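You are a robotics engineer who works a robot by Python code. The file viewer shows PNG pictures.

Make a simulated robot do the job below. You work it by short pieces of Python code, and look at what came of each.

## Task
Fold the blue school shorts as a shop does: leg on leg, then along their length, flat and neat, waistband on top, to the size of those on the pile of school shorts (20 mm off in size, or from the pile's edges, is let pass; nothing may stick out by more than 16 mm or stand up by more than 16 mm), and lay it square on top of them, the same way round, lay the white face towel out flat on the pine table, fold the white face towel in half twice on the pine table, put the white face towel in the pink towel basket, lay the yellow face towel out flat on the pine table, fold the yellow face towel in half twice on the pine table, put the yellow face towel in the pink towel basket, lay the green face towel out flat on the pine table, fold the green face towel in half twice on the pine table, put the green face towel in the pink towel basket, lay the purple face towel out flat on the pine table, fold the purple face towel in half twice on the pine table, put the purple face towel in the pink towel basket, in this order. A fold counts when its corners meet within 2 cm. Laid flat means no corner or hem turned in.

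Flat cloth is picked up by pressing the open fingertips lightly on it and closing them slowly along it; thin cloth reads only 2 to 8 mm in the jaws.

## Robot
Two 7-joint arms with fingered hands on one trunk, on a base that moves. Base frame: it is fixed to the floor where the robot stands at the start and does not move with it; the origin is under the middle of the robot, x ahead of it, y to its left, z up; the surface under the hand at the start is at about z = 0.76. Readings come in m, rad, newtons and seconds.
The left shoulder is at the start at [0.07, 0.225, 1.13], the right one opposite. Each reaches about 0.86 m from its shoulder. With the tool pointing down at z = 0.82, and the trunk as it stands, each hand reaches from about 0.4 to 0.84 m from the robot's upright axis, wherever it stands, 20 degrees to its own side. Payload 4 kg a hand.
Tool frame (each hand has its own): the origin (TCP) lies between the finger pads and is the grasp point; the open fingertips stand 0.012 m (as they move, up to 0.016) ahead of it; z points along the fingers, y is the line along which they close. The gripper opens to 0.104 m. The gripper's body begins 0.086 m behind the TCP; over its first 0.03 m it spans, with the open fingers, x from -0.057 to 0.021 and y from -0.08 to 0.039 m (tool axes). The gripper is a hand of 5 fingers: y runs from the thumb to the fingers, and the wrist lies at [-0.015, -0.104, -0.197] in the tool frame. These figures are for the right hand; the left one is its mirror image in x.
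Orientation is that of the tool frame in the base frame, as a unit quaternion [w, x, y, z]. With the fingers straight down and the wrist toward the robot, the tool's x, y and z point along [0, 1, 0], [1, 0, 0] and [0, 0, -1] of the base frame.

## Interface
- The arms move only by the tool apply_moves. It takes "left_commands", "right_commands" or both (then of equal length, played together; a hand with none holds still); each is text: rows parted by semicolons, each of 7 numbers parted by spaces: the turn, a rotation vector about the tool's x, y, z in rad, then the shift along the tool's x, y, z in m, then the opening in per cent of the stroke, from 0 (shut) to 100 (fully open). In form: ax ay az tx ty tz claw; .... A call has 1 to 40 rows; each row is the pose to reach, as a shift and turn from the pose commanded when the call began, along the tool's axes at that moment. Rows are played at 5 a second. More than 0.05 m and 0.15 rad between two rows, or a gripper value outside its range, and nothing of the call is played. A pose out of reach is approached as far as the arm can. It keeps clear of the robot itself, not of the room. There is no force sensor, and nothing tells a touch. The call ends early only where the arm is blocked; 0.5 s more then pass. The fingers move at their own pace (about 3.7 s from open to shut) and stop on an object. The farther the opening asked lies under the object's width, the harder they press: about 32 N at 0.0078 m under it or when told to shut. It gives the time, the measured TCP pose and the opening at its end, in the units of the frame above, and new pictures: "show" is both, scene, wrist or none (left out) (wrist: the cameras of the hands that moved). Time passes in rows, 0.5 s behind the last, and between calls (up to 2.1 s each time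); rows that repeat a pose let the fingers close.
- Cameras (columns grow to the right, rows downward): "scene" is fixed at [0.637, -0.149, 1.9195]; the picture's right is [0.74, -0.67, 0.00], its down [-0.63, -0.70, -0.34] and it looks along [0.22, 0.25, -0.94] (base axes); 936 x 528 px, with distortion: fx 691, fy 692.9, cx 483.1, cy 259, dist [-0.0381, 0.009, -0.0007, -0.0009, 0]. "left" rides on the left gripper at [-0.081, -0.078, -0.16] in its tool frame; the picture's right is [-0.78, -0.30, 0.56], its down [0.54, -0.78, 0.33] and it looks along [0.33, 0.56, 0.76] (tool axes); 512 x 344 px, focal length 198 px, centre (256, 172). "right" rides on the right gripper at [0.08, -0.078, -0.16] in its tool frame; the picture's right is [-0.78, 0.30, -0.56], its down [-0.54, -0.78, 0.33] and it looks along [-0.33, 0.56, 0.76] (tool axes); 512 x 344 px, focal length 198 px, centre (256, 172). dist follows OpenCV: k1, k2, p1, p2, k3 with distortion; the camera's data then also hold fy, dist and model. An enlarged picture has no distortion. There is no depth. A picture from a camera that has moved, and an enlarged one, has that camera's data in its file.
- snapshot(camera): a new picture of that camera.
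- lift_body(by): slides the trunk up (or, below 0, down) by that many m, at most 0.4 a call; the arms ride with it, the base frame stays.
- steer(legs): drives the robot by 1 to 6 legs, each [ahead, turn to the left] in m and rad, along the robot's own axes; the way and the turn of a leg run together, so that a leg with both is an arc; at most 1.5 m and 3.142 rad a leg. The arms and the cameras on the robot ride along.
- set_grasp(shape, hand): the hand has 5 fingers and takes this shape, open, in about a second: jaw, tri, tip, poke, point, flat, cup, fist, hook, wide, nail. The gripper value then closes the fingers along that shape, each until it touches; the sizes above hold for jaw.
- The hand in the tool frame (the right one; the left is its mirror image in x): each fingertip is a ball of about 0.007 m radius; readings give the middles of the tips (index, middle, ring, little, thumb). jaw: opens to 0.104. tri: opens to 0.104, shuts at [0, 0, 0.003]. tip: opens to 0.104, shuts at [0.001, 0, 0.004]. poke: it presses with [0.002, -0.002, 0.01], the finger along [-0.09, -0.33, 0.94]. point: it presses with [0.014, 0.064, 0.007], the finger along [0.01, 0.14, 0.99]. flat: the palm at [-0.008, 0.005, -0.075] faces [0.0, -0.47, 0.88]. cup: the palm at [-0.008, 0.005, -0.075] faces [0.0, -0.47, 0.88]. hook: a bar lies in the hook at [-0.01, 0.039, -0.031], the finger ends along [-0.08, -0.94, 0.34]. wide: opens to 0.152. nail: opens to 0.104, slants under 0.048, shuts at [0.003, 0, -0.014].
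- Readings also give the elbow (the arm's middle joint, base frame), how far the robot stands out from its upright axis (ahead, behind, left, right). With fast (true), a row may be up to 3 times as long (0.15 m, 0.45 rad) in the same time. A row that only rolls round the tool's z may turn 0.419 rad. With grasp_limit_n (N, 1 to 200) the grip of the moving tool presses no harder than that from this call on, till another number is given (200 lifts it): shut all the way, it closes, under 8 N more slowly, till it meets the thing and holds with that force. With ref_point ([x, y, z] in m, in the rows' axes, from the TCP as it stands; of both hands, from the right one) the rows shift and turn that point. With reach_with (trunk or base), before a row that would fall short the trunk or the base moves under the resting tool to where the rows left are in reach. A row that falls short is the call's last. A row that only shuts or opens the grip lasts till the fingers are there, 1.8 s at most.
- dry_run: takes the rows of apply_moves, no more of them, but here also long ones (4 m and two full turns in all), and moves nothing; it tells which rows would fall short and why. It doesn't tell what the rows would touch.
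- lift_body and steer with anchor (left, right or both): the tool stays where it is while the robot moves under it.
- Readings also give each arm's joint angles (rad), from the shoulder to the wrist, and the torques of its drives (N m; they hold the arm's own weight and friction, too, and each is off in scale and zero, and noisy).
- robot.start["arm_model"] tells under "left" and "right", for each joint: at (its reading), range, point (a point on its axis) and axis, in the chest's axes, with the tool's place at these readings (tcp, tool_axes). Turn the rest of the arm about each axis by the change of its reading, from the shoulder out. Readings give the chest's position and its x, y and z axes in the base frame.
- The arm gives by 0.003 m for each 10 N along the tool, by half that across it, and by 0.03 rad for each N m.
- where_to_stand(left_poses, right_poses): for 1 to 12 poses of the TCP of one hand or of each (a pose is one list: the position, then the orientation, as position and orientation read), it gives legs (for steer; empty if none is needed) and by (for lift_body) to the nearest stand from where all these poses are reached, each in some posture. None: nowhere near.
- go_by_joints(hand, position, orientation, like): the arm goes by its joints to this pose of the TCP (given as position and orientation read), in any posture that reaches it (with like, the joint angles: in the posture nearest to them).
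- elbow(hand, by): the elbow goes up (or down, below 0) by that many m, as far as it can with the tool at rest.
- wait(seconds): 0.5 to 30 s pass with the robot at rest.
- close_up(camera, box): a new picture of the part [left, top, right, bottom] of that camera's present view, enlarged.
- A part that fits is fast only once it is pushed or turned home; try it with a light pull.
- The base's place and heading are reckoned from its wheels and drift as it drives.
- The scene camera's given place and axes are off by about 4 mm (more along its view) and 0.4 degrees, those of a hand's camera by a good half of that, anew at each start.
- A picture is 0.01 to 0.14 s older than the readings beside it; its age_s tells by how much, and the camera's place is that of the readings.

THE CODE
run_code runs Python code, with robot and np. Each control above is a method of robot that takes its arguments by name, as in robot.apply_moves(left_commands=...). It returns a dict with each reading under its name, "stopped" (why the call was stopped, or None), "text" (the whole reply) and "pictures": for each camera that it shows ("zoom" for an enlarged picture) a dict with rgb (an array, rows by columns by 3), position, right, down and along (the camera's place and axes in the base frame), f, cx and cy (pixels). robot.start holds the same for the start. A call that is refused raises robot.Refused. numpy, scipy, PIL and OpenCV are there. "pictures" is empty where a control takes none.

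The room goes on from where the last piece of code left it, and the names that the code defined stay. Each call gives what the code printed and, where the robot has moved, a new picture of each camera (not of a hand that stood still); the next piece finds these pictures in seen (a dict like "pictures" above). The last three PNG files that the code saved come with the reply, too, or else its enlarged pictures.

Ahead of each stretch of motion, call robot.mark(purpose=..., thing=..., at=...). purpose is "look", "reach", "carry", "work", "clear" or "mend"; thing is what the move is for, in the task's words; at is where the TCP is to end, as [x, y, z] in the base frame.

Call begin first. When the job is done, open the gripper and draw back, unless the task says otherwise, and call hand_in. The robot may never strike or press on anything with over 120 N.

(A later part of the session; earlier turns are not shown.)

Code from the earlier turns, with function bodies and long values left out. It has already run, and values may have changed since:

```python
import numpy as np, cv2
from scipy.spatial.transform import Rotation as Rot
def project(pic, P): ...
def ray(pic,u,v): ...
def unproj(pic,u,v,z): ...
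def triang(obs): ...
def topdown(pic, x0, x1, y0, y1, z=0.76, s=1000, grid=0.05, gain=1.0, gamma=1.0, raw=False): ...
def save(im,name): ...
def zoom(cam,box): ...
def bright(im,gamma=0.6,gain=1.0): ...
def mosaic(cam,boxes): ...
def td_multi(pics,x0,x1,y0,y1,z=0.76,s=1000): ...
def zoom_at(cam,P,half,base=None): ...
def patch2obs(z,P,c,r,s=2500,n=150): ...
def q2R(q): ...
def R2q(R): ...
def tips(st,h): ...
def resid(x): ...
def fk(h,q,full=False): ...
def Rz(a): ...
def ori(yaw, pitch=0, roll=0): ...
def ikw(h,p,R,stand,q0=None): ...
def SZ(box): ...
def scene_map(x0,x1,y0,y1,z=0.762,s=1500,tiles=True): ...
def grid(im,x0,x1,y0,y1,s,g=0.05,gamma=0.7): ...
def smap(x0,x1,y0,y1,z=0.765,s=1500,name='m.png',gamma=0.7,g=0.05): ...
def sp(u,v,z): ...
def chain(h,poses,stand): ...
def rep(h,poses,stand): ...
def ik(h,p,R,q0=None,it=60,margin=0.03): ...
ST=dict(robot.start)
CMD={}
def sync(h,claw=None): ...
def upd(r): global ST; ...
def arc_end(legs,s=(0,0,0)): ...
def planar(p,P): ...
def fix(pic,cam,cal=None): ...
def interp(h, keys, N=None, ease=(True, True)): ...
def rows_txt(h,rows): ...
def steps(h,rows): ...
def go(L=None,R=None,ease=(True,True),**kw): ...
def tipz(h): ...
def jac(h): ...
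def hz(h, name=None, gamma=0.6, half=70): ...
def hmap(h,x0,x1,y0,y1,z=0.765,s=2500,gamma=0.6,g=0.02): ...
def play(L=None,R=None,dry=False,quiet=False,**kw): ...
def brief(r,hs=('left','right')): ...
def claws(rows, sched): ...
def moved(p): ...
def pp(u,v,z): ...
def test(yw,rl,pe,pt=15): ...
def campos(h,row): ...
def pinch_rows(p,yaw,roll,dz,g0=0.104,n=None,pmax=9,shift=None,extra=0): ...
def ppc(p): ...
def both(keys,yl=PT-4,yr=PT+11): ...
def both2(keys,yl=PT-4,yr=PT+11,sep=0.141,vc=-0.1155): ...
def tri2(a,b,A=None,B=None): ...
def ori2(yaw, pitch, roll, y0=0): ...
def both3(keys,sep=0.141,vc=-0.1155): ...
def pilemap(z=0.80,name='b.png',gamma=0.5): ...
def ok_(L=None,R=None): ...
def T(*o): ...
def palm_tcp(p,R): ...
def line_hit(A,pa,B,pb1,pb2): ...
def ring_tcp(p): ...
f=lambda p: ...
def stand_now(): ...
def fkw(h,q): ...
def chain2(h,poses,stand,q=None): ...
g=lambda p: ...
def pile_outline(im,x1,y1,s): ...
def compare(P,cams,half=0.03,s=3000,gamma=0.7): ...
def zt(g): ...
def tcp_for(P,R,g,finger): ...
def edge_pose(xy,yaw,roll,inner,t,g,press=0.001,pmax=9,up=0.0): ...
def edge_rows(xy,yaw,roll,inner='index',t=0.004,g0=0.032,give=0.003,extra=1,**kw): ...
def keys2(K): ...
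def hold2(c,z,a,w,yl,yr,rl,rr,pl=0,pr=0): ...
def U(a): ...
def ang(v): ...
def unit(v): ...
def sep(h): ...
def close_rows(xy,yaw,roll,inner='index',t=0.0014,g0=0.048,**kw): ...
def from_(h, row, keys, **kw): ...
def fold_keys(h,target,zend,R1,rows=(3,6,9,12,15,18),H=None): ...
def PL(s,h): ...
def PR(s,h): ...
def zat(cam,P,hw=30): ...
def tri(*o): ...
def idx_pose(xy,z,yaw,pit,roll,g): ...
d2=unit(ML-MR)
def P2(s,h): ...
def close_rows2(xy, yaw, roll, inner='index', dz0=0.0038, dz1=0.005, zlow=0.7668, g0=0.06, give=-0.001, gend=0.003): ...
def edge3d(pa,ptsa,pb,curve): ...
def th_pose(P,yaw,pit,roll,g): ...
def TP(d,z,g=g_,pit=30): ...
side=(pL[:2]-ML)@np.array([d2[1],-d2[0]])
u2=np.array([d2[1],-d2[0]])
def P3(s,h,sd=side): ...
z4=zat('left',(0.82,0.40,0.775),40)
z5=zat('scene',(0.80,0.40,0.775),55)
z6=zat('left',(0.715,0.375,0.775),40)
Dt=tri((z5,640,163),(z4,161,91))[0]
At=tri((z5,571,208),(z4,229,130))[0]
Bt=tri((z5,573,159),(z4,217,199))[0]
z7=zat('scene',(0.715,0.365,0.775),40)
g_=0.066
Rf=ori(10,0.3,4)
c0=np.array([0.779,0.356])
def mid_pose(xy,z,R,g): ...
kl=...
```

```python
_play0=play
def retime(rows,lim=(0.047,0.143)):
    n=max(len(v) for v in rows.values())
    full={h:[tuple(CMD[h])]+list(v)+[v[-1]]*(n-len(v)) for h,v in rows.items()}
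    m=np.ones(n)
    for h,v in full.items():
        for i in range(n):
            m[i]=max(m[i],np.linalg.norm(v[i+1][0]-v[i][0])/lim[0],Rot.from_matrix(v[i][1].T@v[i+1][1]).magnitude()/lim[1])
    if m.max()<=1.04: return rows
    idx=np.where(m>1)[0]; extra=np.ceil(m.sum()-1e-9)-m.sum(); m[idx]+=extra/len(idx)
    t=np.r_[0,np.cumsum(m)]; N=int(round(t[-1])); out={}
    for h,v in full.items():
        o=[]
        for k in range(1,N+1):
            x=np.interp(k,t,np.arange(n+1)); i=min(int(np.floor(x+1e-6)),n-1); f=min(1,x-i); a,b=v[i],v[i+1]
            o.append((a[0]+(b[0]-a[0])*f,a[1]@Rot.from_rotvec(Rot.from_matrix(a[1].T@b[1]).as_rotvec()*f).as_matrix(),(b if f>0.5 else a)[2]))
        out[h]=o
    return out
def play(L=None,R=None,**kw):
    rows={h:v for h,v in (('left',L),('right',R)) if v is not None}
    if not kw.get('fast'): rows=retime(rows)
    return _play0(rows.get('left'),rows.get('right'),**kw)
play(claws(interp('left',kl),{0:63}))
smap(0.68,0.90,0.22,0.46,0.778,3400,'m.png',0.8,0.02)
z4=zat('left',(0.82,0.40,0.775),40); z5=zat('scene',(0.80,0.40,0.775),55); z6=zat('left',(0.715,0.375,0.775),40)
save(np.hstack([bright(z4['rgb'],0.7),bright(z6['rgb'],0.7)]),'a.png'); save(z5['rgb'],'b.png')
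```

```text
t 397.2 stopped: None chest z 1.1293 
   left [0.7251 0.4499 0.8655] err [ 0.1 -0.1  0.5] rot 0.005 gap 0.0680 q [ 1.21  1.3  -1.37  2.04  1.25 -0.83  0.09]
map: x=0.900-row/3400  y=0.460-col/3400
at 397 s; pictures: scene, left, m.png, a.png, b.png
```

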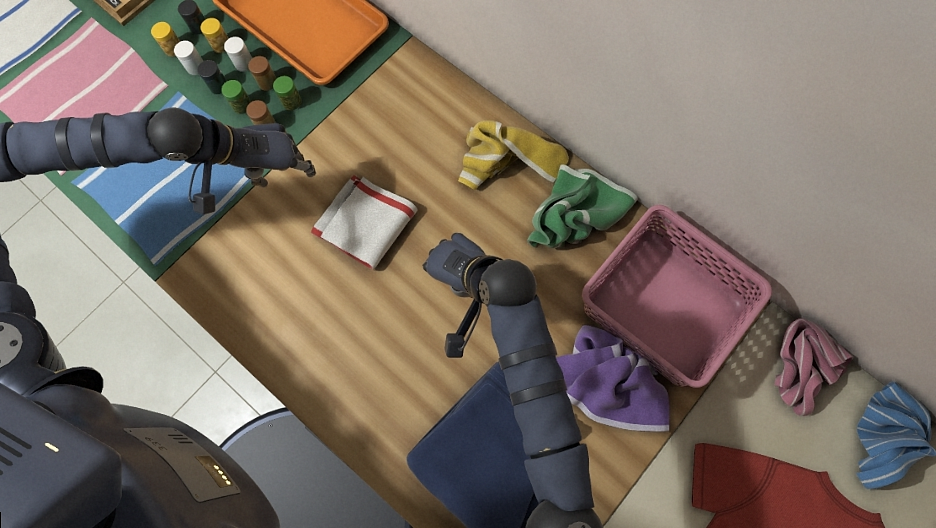

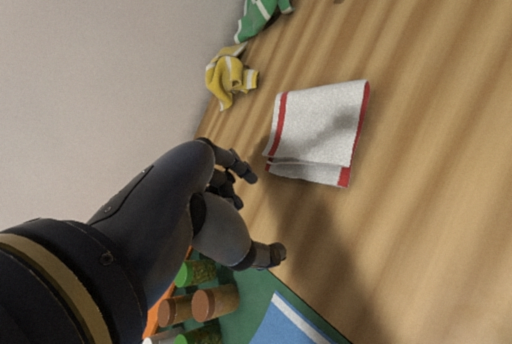

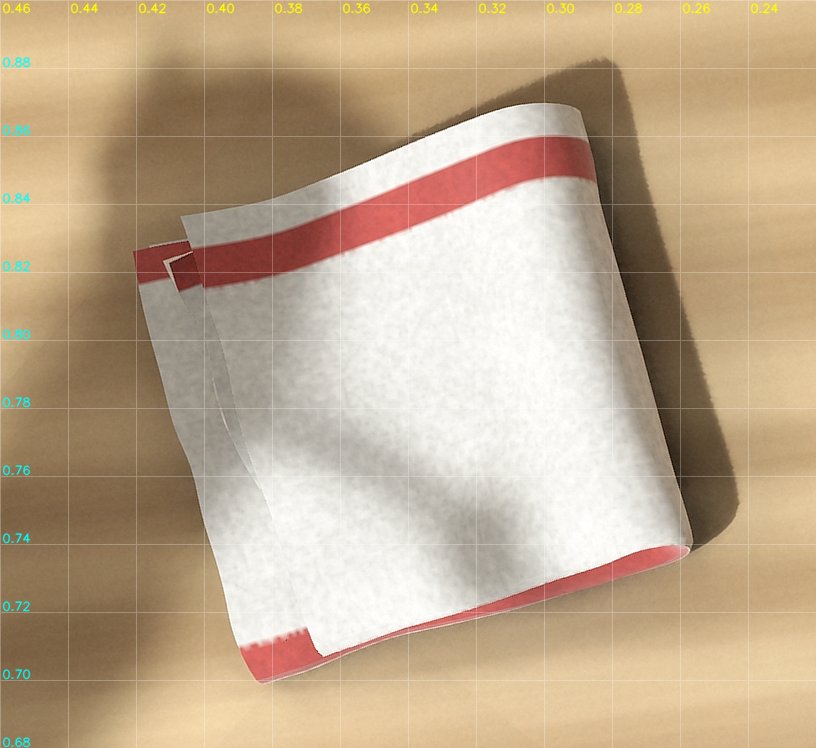

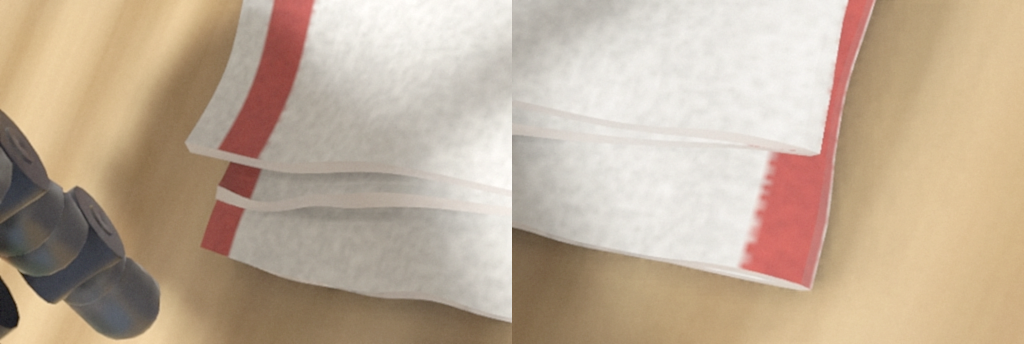

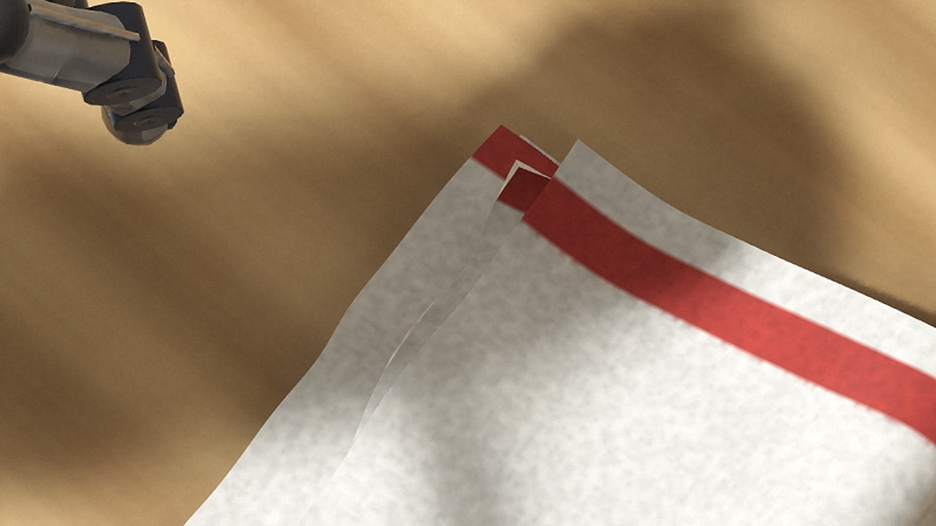

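```python
Dt=tri((z5,577,140),(z4,186,145))[0]; At=tri((z5,519,166),(z4,217,187))[0]; Bt=tri((z5,501,125),(z4,201,246))[0]
print('D',Dt.round(4),'A',At.round(4),'B',Bt.round(4),np.linalg.norm(Dt-Bt),np.linalg.norm(At-Bt))
print('D edge',edge3d(z4,[(260,159),(330,162),(400,168),(500,187)],z5,[(577,140),(523,218),(450,305),(385,400),(345,465)]))
print('A edge',edge3d(z4,[(260,203),(330,192),(400,191),(500,201)],z5,[(519,166),(497,203),(470,255),(435,305),(392,358),(368,415),(345,465)]))
print('B edge',edge3d(z4,[(260,268),(330,289),(400,297),(500,316)],z5,[(501,125),(470,158),(410,230),(352,302),(305,380),(245,455),(185,525)]))
ps=fix(robot.snapshot(camera='scene')['pictures']['scene'],'scene')
print('jar',unproj(ps,258,111,0.85).round(3),unproj(ps,262,125,0.76).round(3),unproj(ps,285,86,0.85).round(3))
```

```text
D [0.8344 0.4019 0.7886] A [0.8219 0.4074 0.7847] B [0.8268 0.4228 0.7743] 0.026491966782060852 0.019238090113539646
D edge [[0.8146 0.3969 0.7845]
 [0.7928 0.3905 0.7875]
 [0.7753 0.3851 0.787 ]
 [0.7542 0.3795 0.782 ]]
A edge [[0.8134 0.4063 0.778 ]
 [0.7929 0.3963 0.782 ]
 [0.7734 0.3895 0.7855]
 [0.7547 0.3818 0.7785]]
B edge [[0.8093 0.4204 0.771 ]
 [0.7887 0.4163 0.7695]
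 [0.7699 0.4099 0.7705]
 [0.7467 0.4031 0.769 ]]
jar [0.765 0.598 0.85 ] [0.764 0.631 0.76 ] [0.831 0.607 0.85 ]
at 397 s; pictures: none, as the robot has not moved
```

```python
yw=-52; dd=U(-68); E=np.array([0.779,0.391]); g_=0.020
def TP(d,z,g=g_,pit=50): return th_pose(np.r_[E+d*dd,z],yw,pit,0,g)
kl=[(8,*TP(-0.03,0.80),None),(11,*TP(-0.014,0.7785),None),(14,*TP(0.006,0.7782),None),(16,*TP(0.016,0.781),None)]
L=claws(interp('left',kl),{0:19})
L+=[(*TP(0.016+0.002*min(1,i/3),0.7815,max(0.003,g_-0.029*(0.2*i+0.05))),0) for i in range(1,6)]
wr=L[11][0]+L[11][1]@np.array([0.015,-0.104,-0.197]); print('wrist',wr,'cam',campos('left',L[11]),'body',L[11][0]+L[11][1]@np.array([0,-0.08,-0.086]))
print(ok_(L))
robot.mark(purpose='mend',thing='white face towel',at=L[-1][0].round(3).tolist())
play(L); tipz('left'); print(sep('left'),ST['left_elbow'])
save(hz('left',gamma=0.7,half=70),'a.png')
smap(0.68,0.90,0.22,0.46,0.778,3400,'m.png',0.8,0.02)
```

```text
wrist [0.6595 0.5716 0.8419] cam [0.6116 0.477  0.838 ] body [0.7095 0.4832 0.7889]
ok
t 402.1 stopped: None chest z 1.1288 
   left [0.7876 0.3719 0.7917] err [-0.   0.  -0.3] rot 0.005 gap 0.0000 q [ 0.28  0.77 -0.46  1.42  2.46 -0.84 -1.73]
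   left tips [[0.7921, 0.3644, 0.7944], [0.7699, 0.4087, 0.8202], [0.7776, 0.4249, 0.8226], [0.7856, 0.3735, 0.7826]]
0.01623853441662763 [0.359, 0.557, 0.9]
map: x=0.900-row/3400  y=0.460-col/3400
at 402 s; pictures: scene, left, a.png, m.png
```

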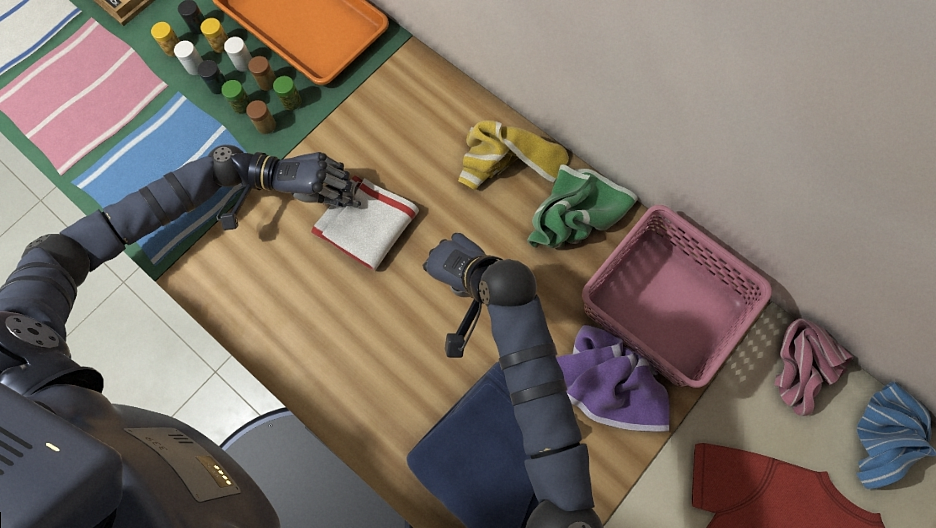

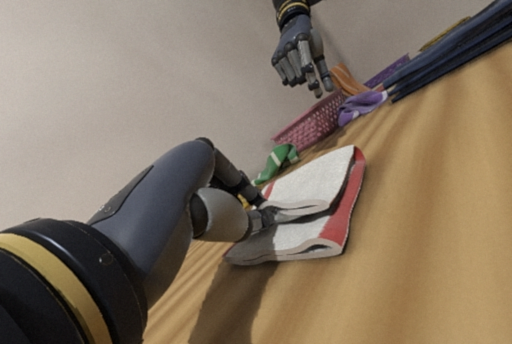

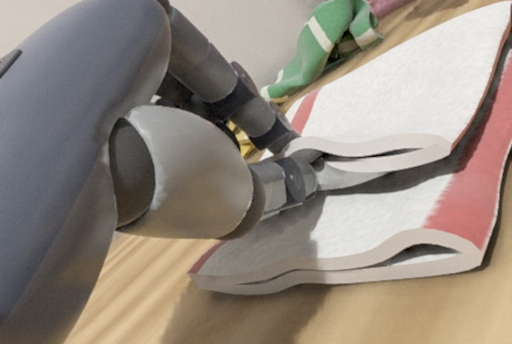

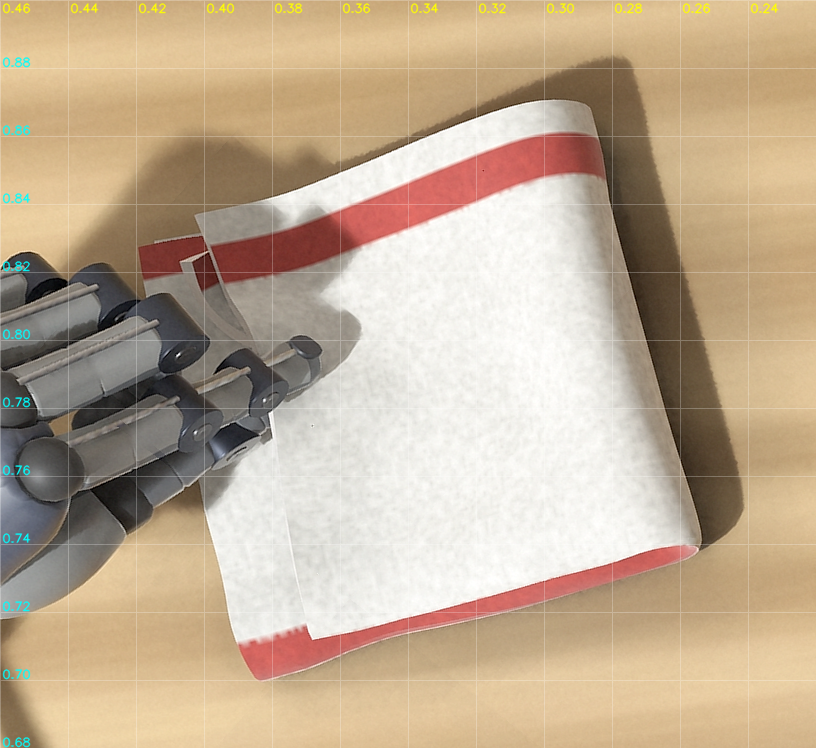

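```python
p=CMD['left'][0].copy(); dl=np.r_[0.025*d2-0.004*u2,0]
robot.mark(purpose='mend',thing='white face towel',at=(p+dl).round(3).tolist())
go([(3,p+dl*0.5+[0,0,0.012],ori(-54,60,0),None),(6,p+dl+[0,0,-0.001],ori(-55,53,0),None)]); print(sep('left'))
save(hz('left',gamma=0.7,half=70),'a.png')
smap(0.68,0.90,0.22,0.46,0.778,3400,'m.png',0.8,0.02)
```

```text
t 403.7 stopped: None chest z 1.1291 
   left [0.7777 0.395  0.7905] err [-0.3 -0.3 -0.5] rot 0.003 gap 0.0000 q [ 0.26  0.69 -0.31  1.3   2.39 -1.07 -1.74]
0.015510963864312237
map: x=0.900-row/3400  y=0.460-col/3400
at 404 s; pictures: scene, left, a.png, m.png
```

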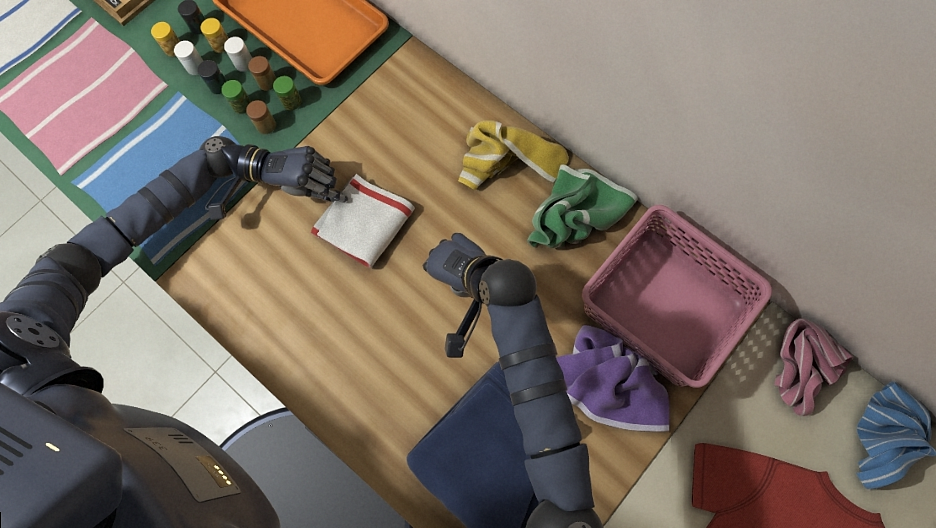

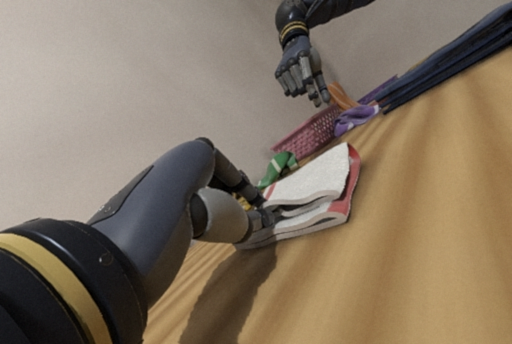

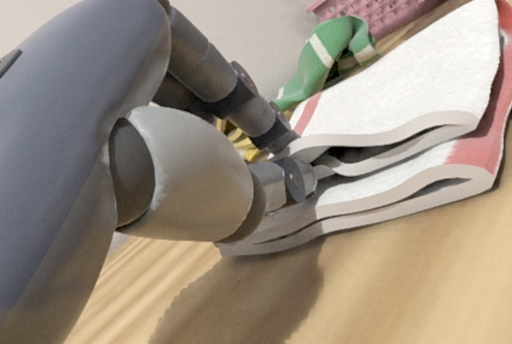

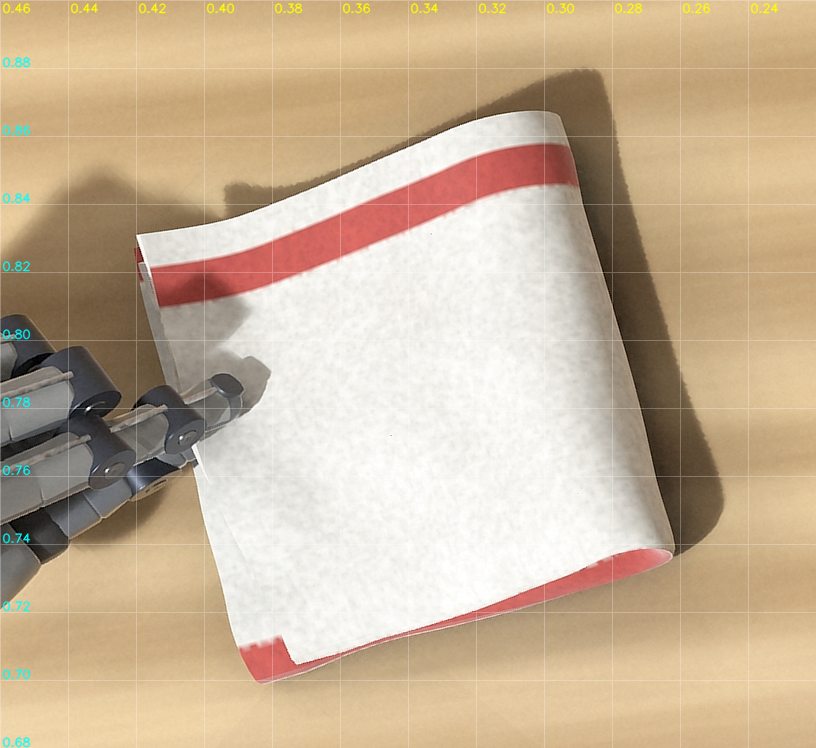

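```python
p=CMD['left'][0].copy(); dl=np.r_[0.006*d2-0.001*u2,0]
robot.mark(purpose='clear',thing='white face towel',at=[0.725,0.45,0.865])
kl=[(3,p+dl+[0,0,-0.002],ori(-63,53,0),None),(4,None,None,None),(6,p+dl+np.r_[-0.003*d2,0.002],None,None),(9,p+dl+np.r_[0.03*d2-0.008*u2,0.008],ori(-58,48,0),None),(17,(0.725,0.45,0.865),ori(-42,8,5),None)]
play(claws(interp('left',kl),{3:20}))
smap(0.68,0.90,0.22,0.46,0.778,3400,'m.png',0.8,0.02)
z4=zat('left',(0.82,0.415,0.775),40); z5=zat('scene',(0.80,0.41,0.775),55); z6=zat('left',(0.71,0.385,0.775),40)
save(np.hstack([bright(z4['rgb'],0.7),bright(z6['rgb'],0.7)]),'a.png'); save(z5['rgb'],'b.png')
```

```text
t 408.1 stopped: None chest z 1.1293 
   left [0.7246 0.45   0.8646] err [-0.4  0.  -0.4] rot 0.004 gap 0.0217 q [ 0.55  1.26 -0.65  1.96  1.52 -0.84 -0.44]
map: x=0.900-row/3400  y=0.460-col/3400
at 408 s; pictures: scene, left, m.png, a.png, b.png
```

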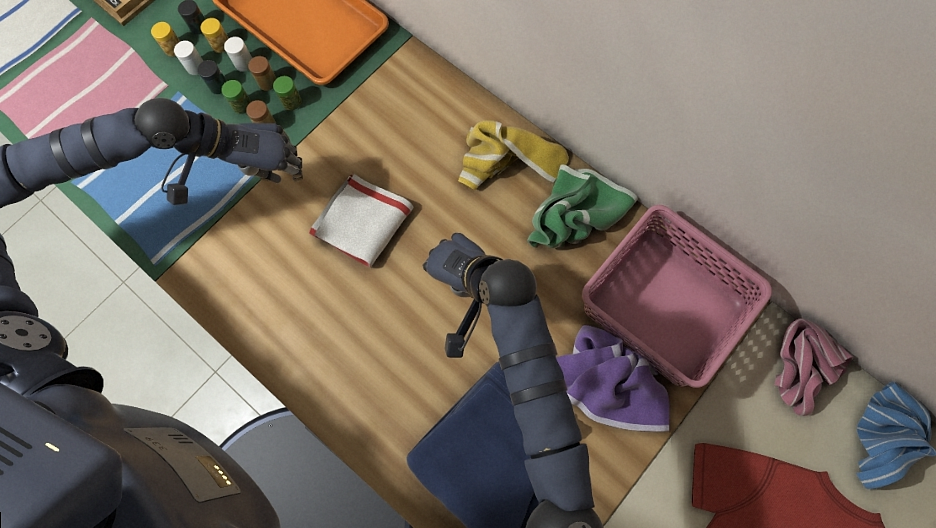

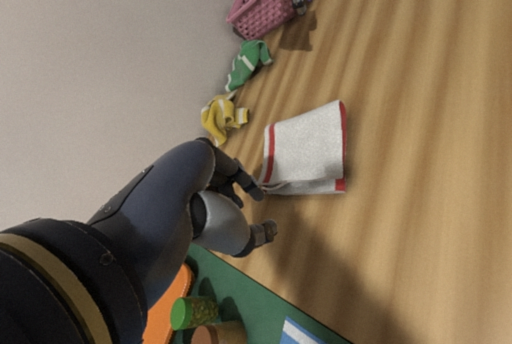

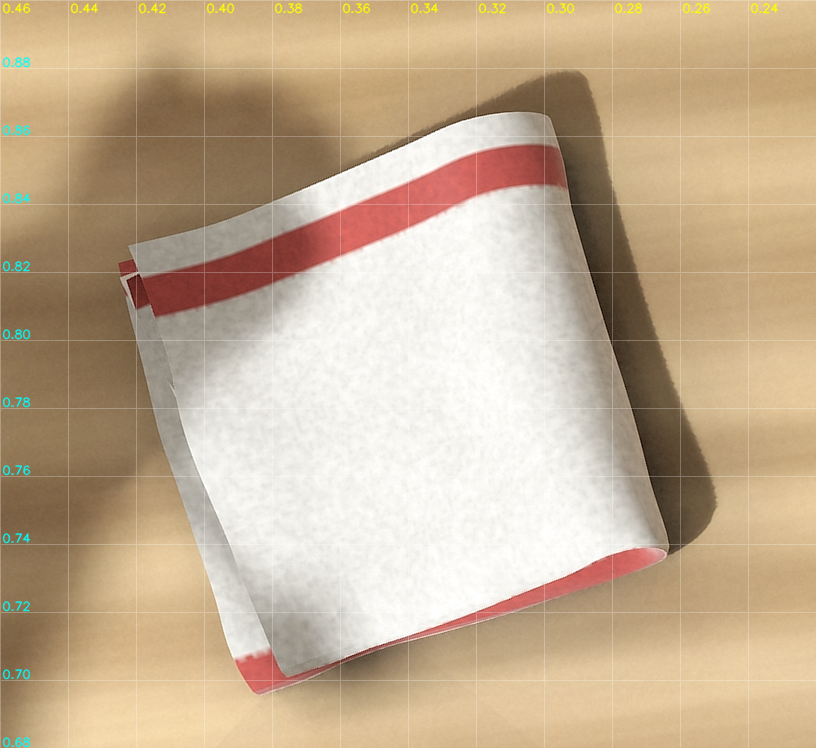

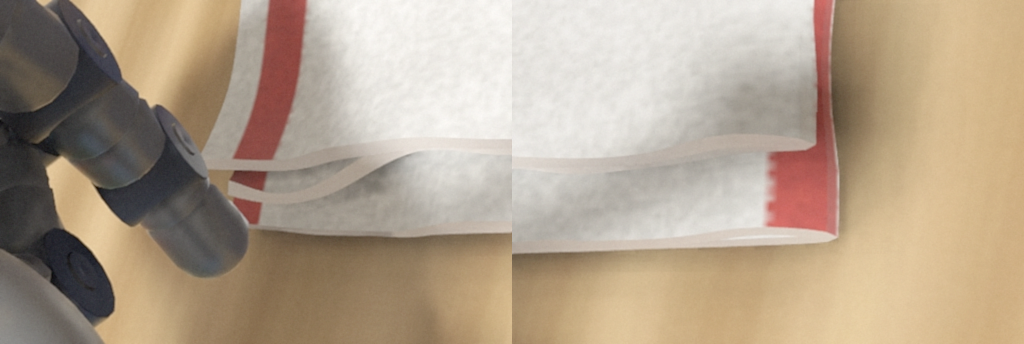

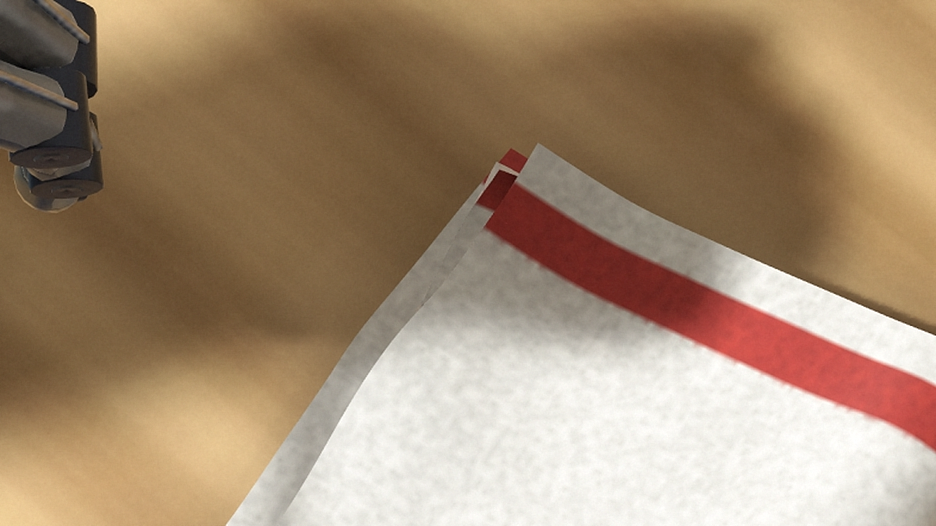

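```python
print('A',tri((z5,499,167),(z4,229,183))[0].round(4),'D stripe',tri((z5,517,180),(z4,237,158))[0].round(4), 'B stripe',tri((z5,486,180),(z4,258,224))[0].round(4))
z7=zat('scene',(0.71,0.38,0.775),40)
smap(0.92,1.24,-0.30,0.04,0.765,2600,'m.png',0.8,0.02)
smap(0.92,1.24,-0.30,0.04,0.858,2600,'m2.png',0.8,0.02)
for x,y,z,pit,rol in [(1.068,-0.15,0.80,8,-20),(1.068,-0.15,0.80,8,-26),(1.068,-0.15,0.80,8,-32),(1.06,-0.07,0.88,25,-26),(1.06,-0.07,0.88,25,-32)]:
    R=interp('right',[(15,(0.95,0.0,0.99),ori(100,15,rol),None),(25,(x,y,z),ori(97,pit,rol),None)]); print(x,y,z,pit,rol,ok_(None,R))
```

```text
A [0.817  0.4198 0.7857] D stripe [0.8174 0.4137 0.7867] B stripe [0.8151 0.4259 0.7724]
map: x=1.240-row/2600  y=0.040-col/2600
map: x=1.240-row/2600  y=0.040-col/2600
1.068 -0.15 0.8 8 -20 right hand would fall short: row 21.. (row 21: the arm is stretched; short by 0.013 m and 0.0 rad; no clear posture reaches the last pose from here; i
1.068 -0.15 0.8 8 -26 right hand would fall short: row 22.. (row 22: the arm is stretched; short by 0.015 m and 0.017 rad; no clear posture reaches the last pose from here;
1.068 -0.15 0.8 8 -32 right hand would fall short: row 23.. (row 23: joint 4 at its end (1 is at the shoulder); short by 0.016 m and 0.017 rad; the last pose is in reach wi
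1.06 -0.07 0.88 25 -26 right hand would fall short: row 22.. (row 22: the arm is stretched; short by 0.015 m and 0.017 rad; no clear posture reaches the last pose from here;
1.06 -0.07 0.88 25 -32 right hand would fall short: row 23.. (row 23: the arm is stretched; short by 0.016 m and 0.017 rad; no clear posture reaches the last pose from here;
at 408 s; pictures: scene, m.png, m2.png
```

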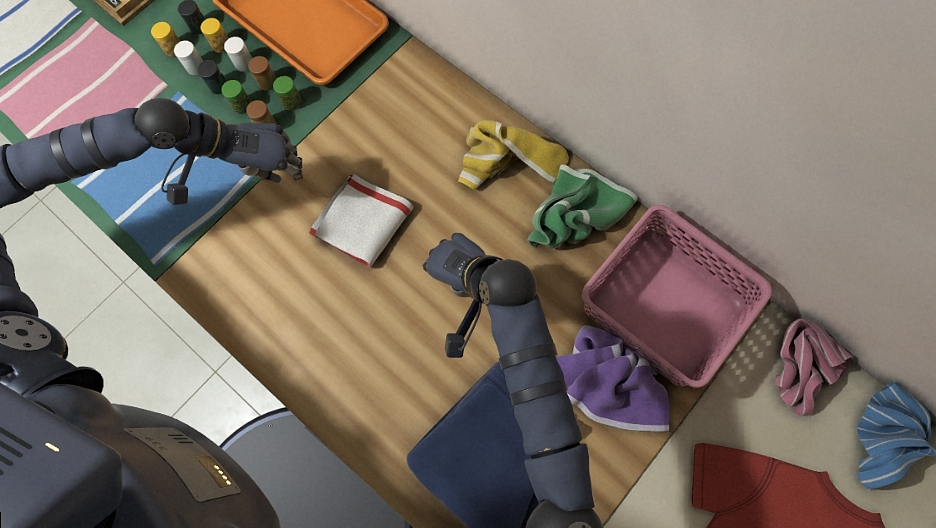

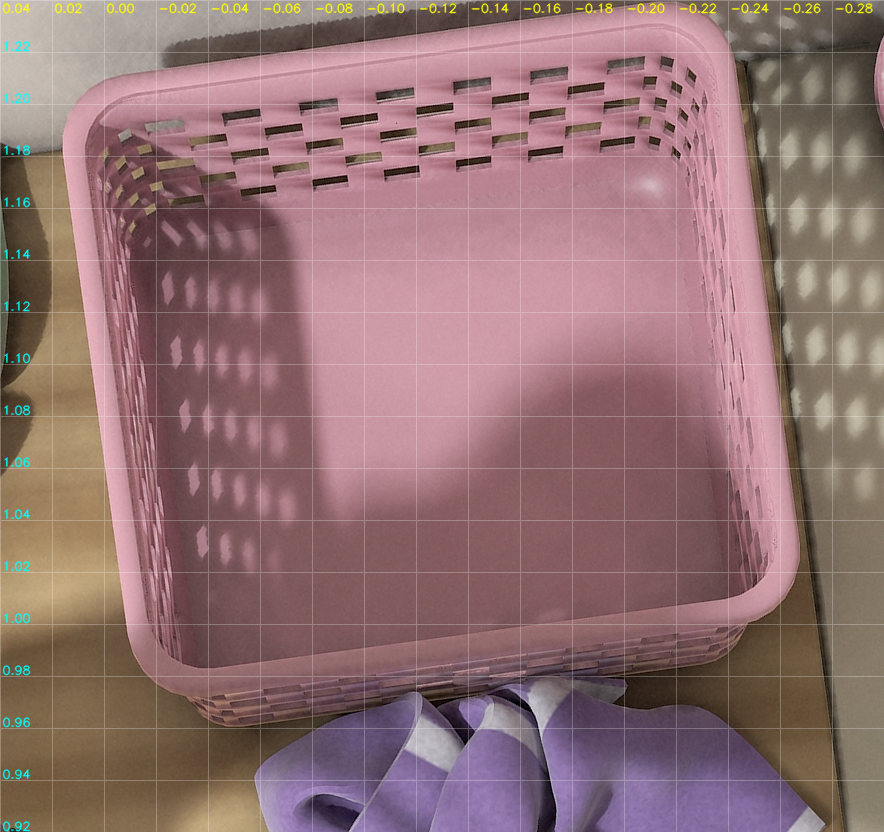

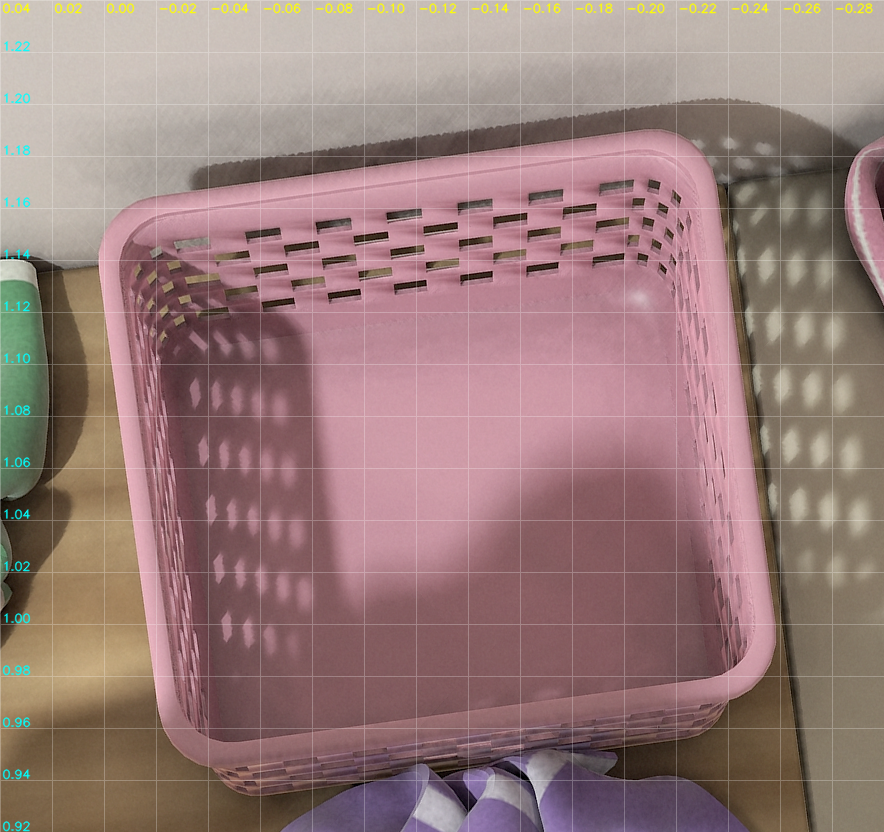

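```python
d3=U(105); SP=np.array([0.802,0.281]); i3=SP+0.040*d3
cl=close_rows2(i3,105,-8,dz0=0.0105,dz1=0.0105,zlow=0.7678,g0=0.040,gend=0.005); p0,R0_=cl[0][:2]
g_=0.021; cq=np.array([0.816,0.413])
kl=[(5,*idx_pose(cq,0.812,-45,-14,5,g_),None),(8,*idx_pose(cq,0.7765,-45,-16,5,g_),None),(10,None,None,None),(13,*idx_pose(cq,0.815,-45,-14,5,g_),None),(19,(0.735,0.455,0.875),ori(-30,0,6),None)]
kr=[(10,(0.812,0.17,0.86),ori(104,3,-8),None),(19,p0+np.r_[-0.025*d3,0.06],R0_,None)]
robot.mark(purpose='work',thing='white face towel',at=[0.816,0.413,0.78])
play(interp('left',kl),claws(interp('right',kr),{0:39}))
z4=zat('left',(0.82,0.415,0.775),40); z5=zat('scene',(0.80,0.41,0.775),55); z6=zat('left',(0.71,0.385,0.775),40)
save(np.hstack([bright(z4['rgb'],0.7),bright(z6['rgb'],0.7)]),'a.png'); save(z5['rgb'],'b.png')
save(hmap('right',0.68,0.90,0.22,0.46,0.778,3000,0.8,0.02),'c.png')
```

```text
t 412.3 stopped: None chest z 1.1298 
   left [0.7346 0.454  0.8752] err [-0.4 -1.   0.2] rot 0.004 gap 0.0181 q [ 0.69  1.18 -0.71  2.    1.22 -1.06 -0.03]
   right [0.8061 0.2682 0.8361] err [ 0.3  0.3 -0.1] rot 0.004 gap 0.0414 q [ 1.14  0.26 -1.26  1.32  1.64 -0.96 -0.92]
at 412 s; pictures: scene, right, left, a.png, b.png, c.png
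```

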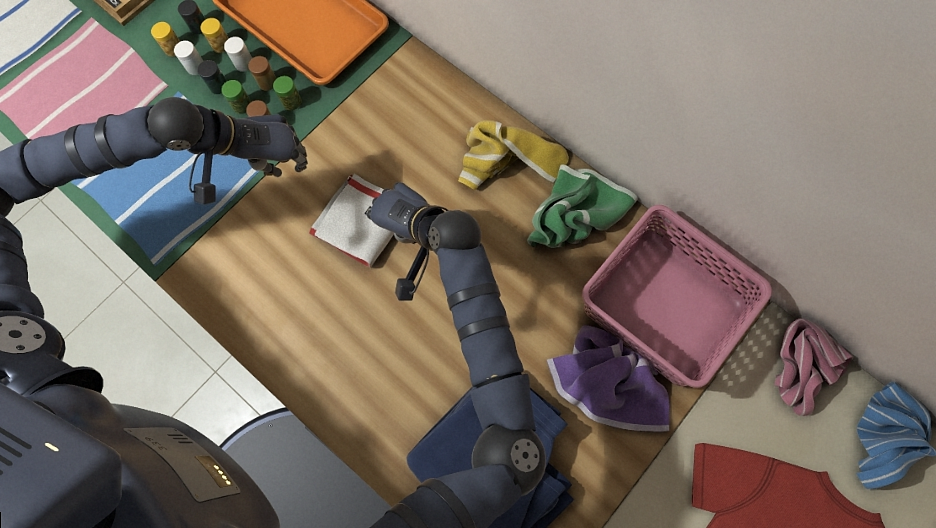

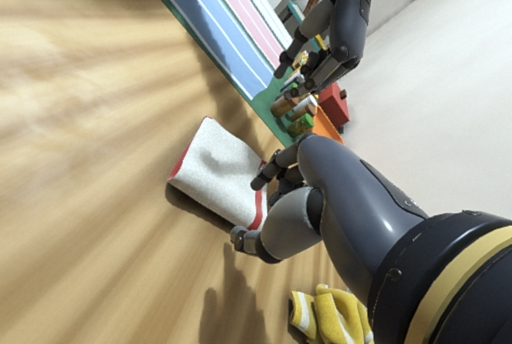

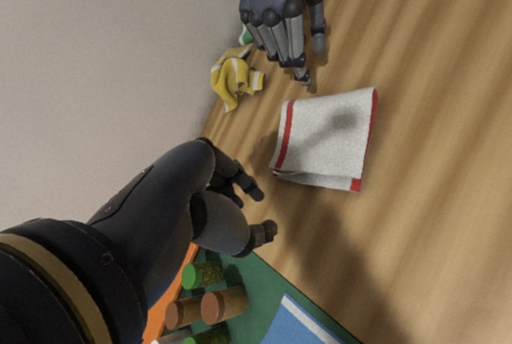

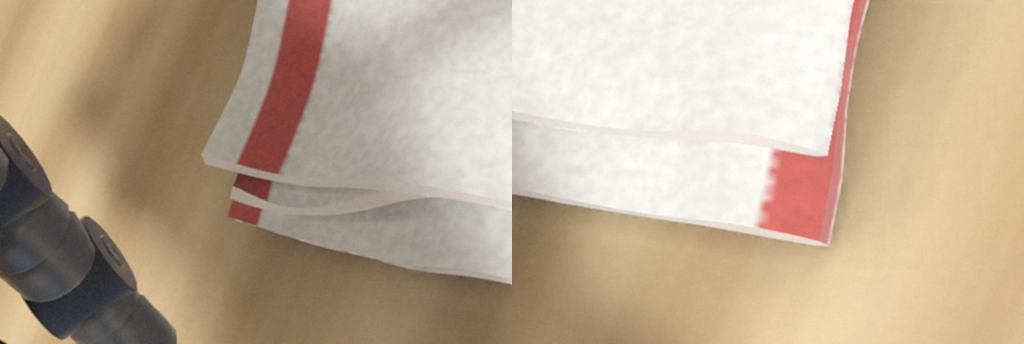

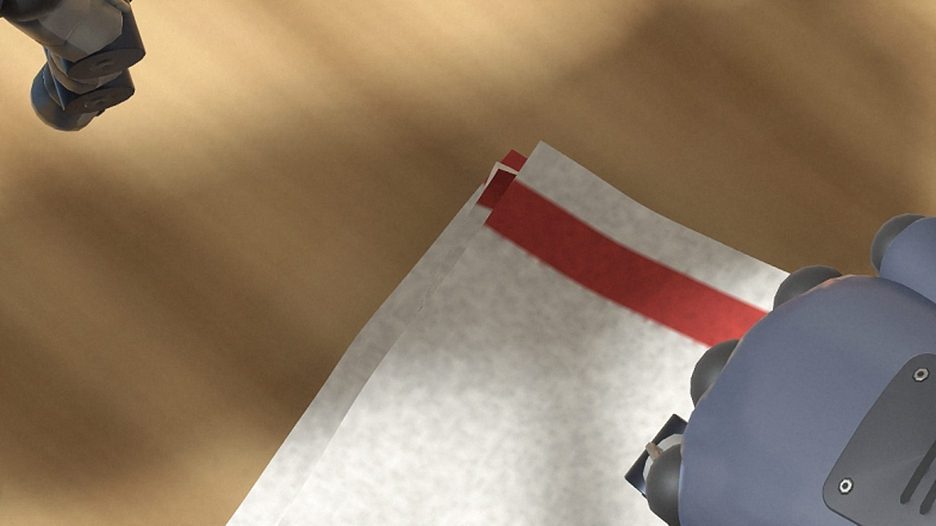

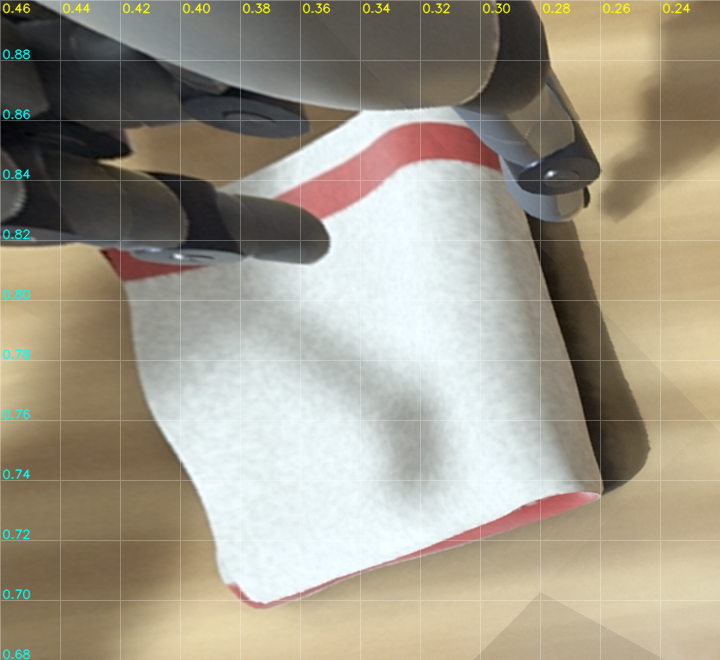

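```python
Dt=tri((z5,541,141),(z4,202,153)); At=tri((z5,499,167),(z4,231,188)); Bt=tri((z5,512,149),(z4,228,216))
for n,v in (('D',Dt),('A',At),('B',Bt)): print(n,v[0].round(4),round(v[1],4))
z8=zat('scene',(0.70,0.38,0.775),30); save(z8['rgb'],'a.png')
z9=zat('left',(0.82,0.42,0.775),20); save(bright(z9['rgb'],0.6),'b.png')
```

```text
D [0.8268 0.4164 0.7903] 0.0006
A [0.8173 0.4203 0.7852] 0.0008
B [0.8238 0.4276 0.7732] 0.0005
at 412 s; pictures: a.png, b.png
```

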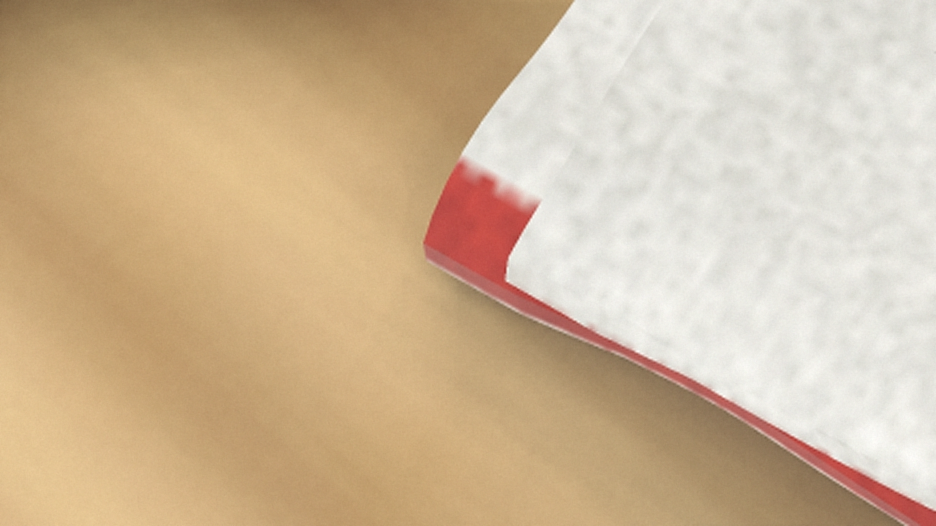

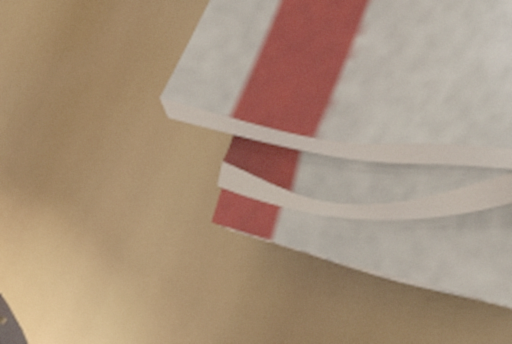

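```python
g_=0.019; cq=np.array([0.815,0.412])
kl=[(5,*idx_pose(cq,0.812,-45,-14,5,g_),None),(8,*idx_pose(cq,0.7778,-45,-16,5,g_),None)]
kr=[(3,CMD['right'][0],None,None),(8,p0+[0,0,0.03],R0_,None),(12,p0,R0_,None)]
robot.mark(purpose='reach',thing='white face towel',at=p0.round(3).tolist())
play(interp('left',kl,12),interp('right',kr)); tipz('right')
save(hz('right',gamma=0.7,half=60),'a.png')
```

```text
t 414.9 stopped: None chest z 1.1293 
   left [0.8034 0.4227 0.7877] err [ 0.4 -0.3  1.3] rot 0.007 gap 0.0207 q [ 0.9   0.75 -0.92  1.53  1.13 -1.3  -0.37]
   right [0.7995 0.292  0.7779] err [ 0.2 -0.1  1.7] rot 0.005 gap 0.0414 q [ 1.06  0.18 -1.3   1.19  1.63 -0.87 -1.01]
   right tips [[0.7926, 0.318, 0.7791], [0.8049, 0.2802, 0.8245], [0.8205, 0.2793, 0.834], [0.8079, 0.2661, 0.7695]]
at 415 s; pictures: scene, right, left, a.png
```

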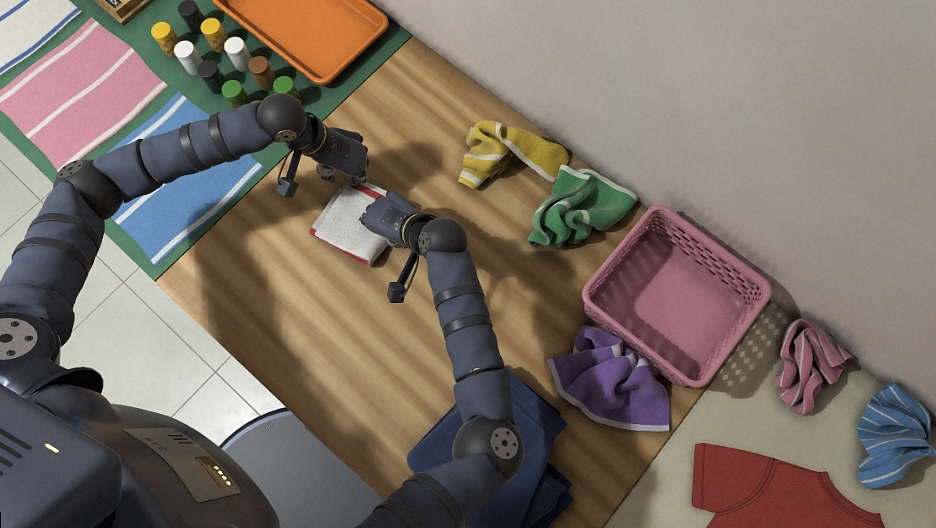

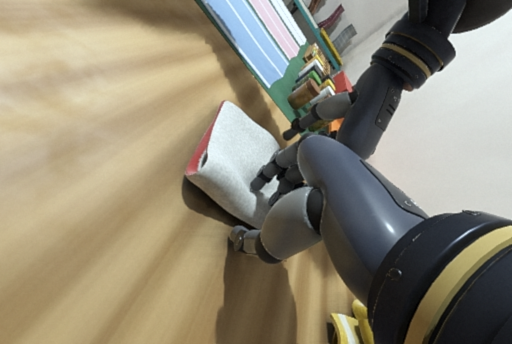

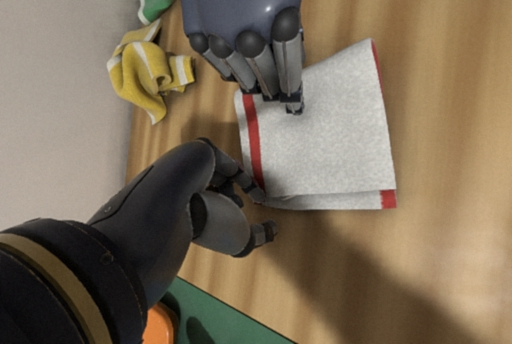

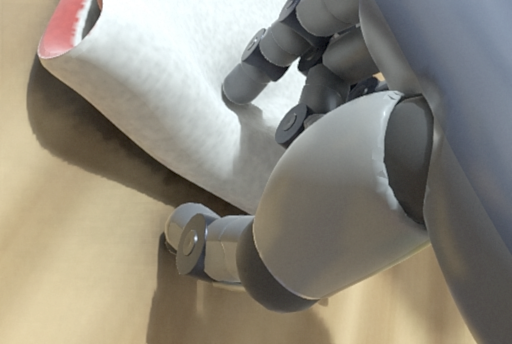

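```python
R=cl[1:]
kl=[(3,CMD['left'][0],None,None),(6,CMD['left'][0]+[-0.004,0.008,0.04],None,None),(12,(0.74,0.46,0.885),ori(-25,0,6),None)]
play(interp('left',kl),R); tipz('right'); print(sep('right'),ST['right_finger_gap'])
save(hz('right',gamma=0.7,half=60),'a.png')
z2=zat('left',(0.79,0.35,0.78),75); save(bright(z2['rgb'],0.7),'b.png')
```

```text
t 417.8 stopped: None chest z 1.1291 
   left [0.7393 0.4593 0.885 ] err [-0.7 -0.7  0. ] rot 0.004 gap 0.0179 q [ 0.73  1.17 -0.71  2.01  1.18 -1.11  0.07]
   right [0.7948 0.3088 0.7792] err [ 0.1 -0.4  1.5] rot 0.005 gap 0.0029 q [ 0.89  0.15 -1.08  1.09  1.87 -0.89 -1.41]
   right tips [[0.7909, 0.3184, 0.779], [0.8041, 0.28, 0.8265], [0.8208, 0.2789, 0.8333], [0.7983, 0.2991, 0.7708]]
0.022252415599210797 0.0029
at 418 s; pictures: scene, right, left, a.png, b.png
```

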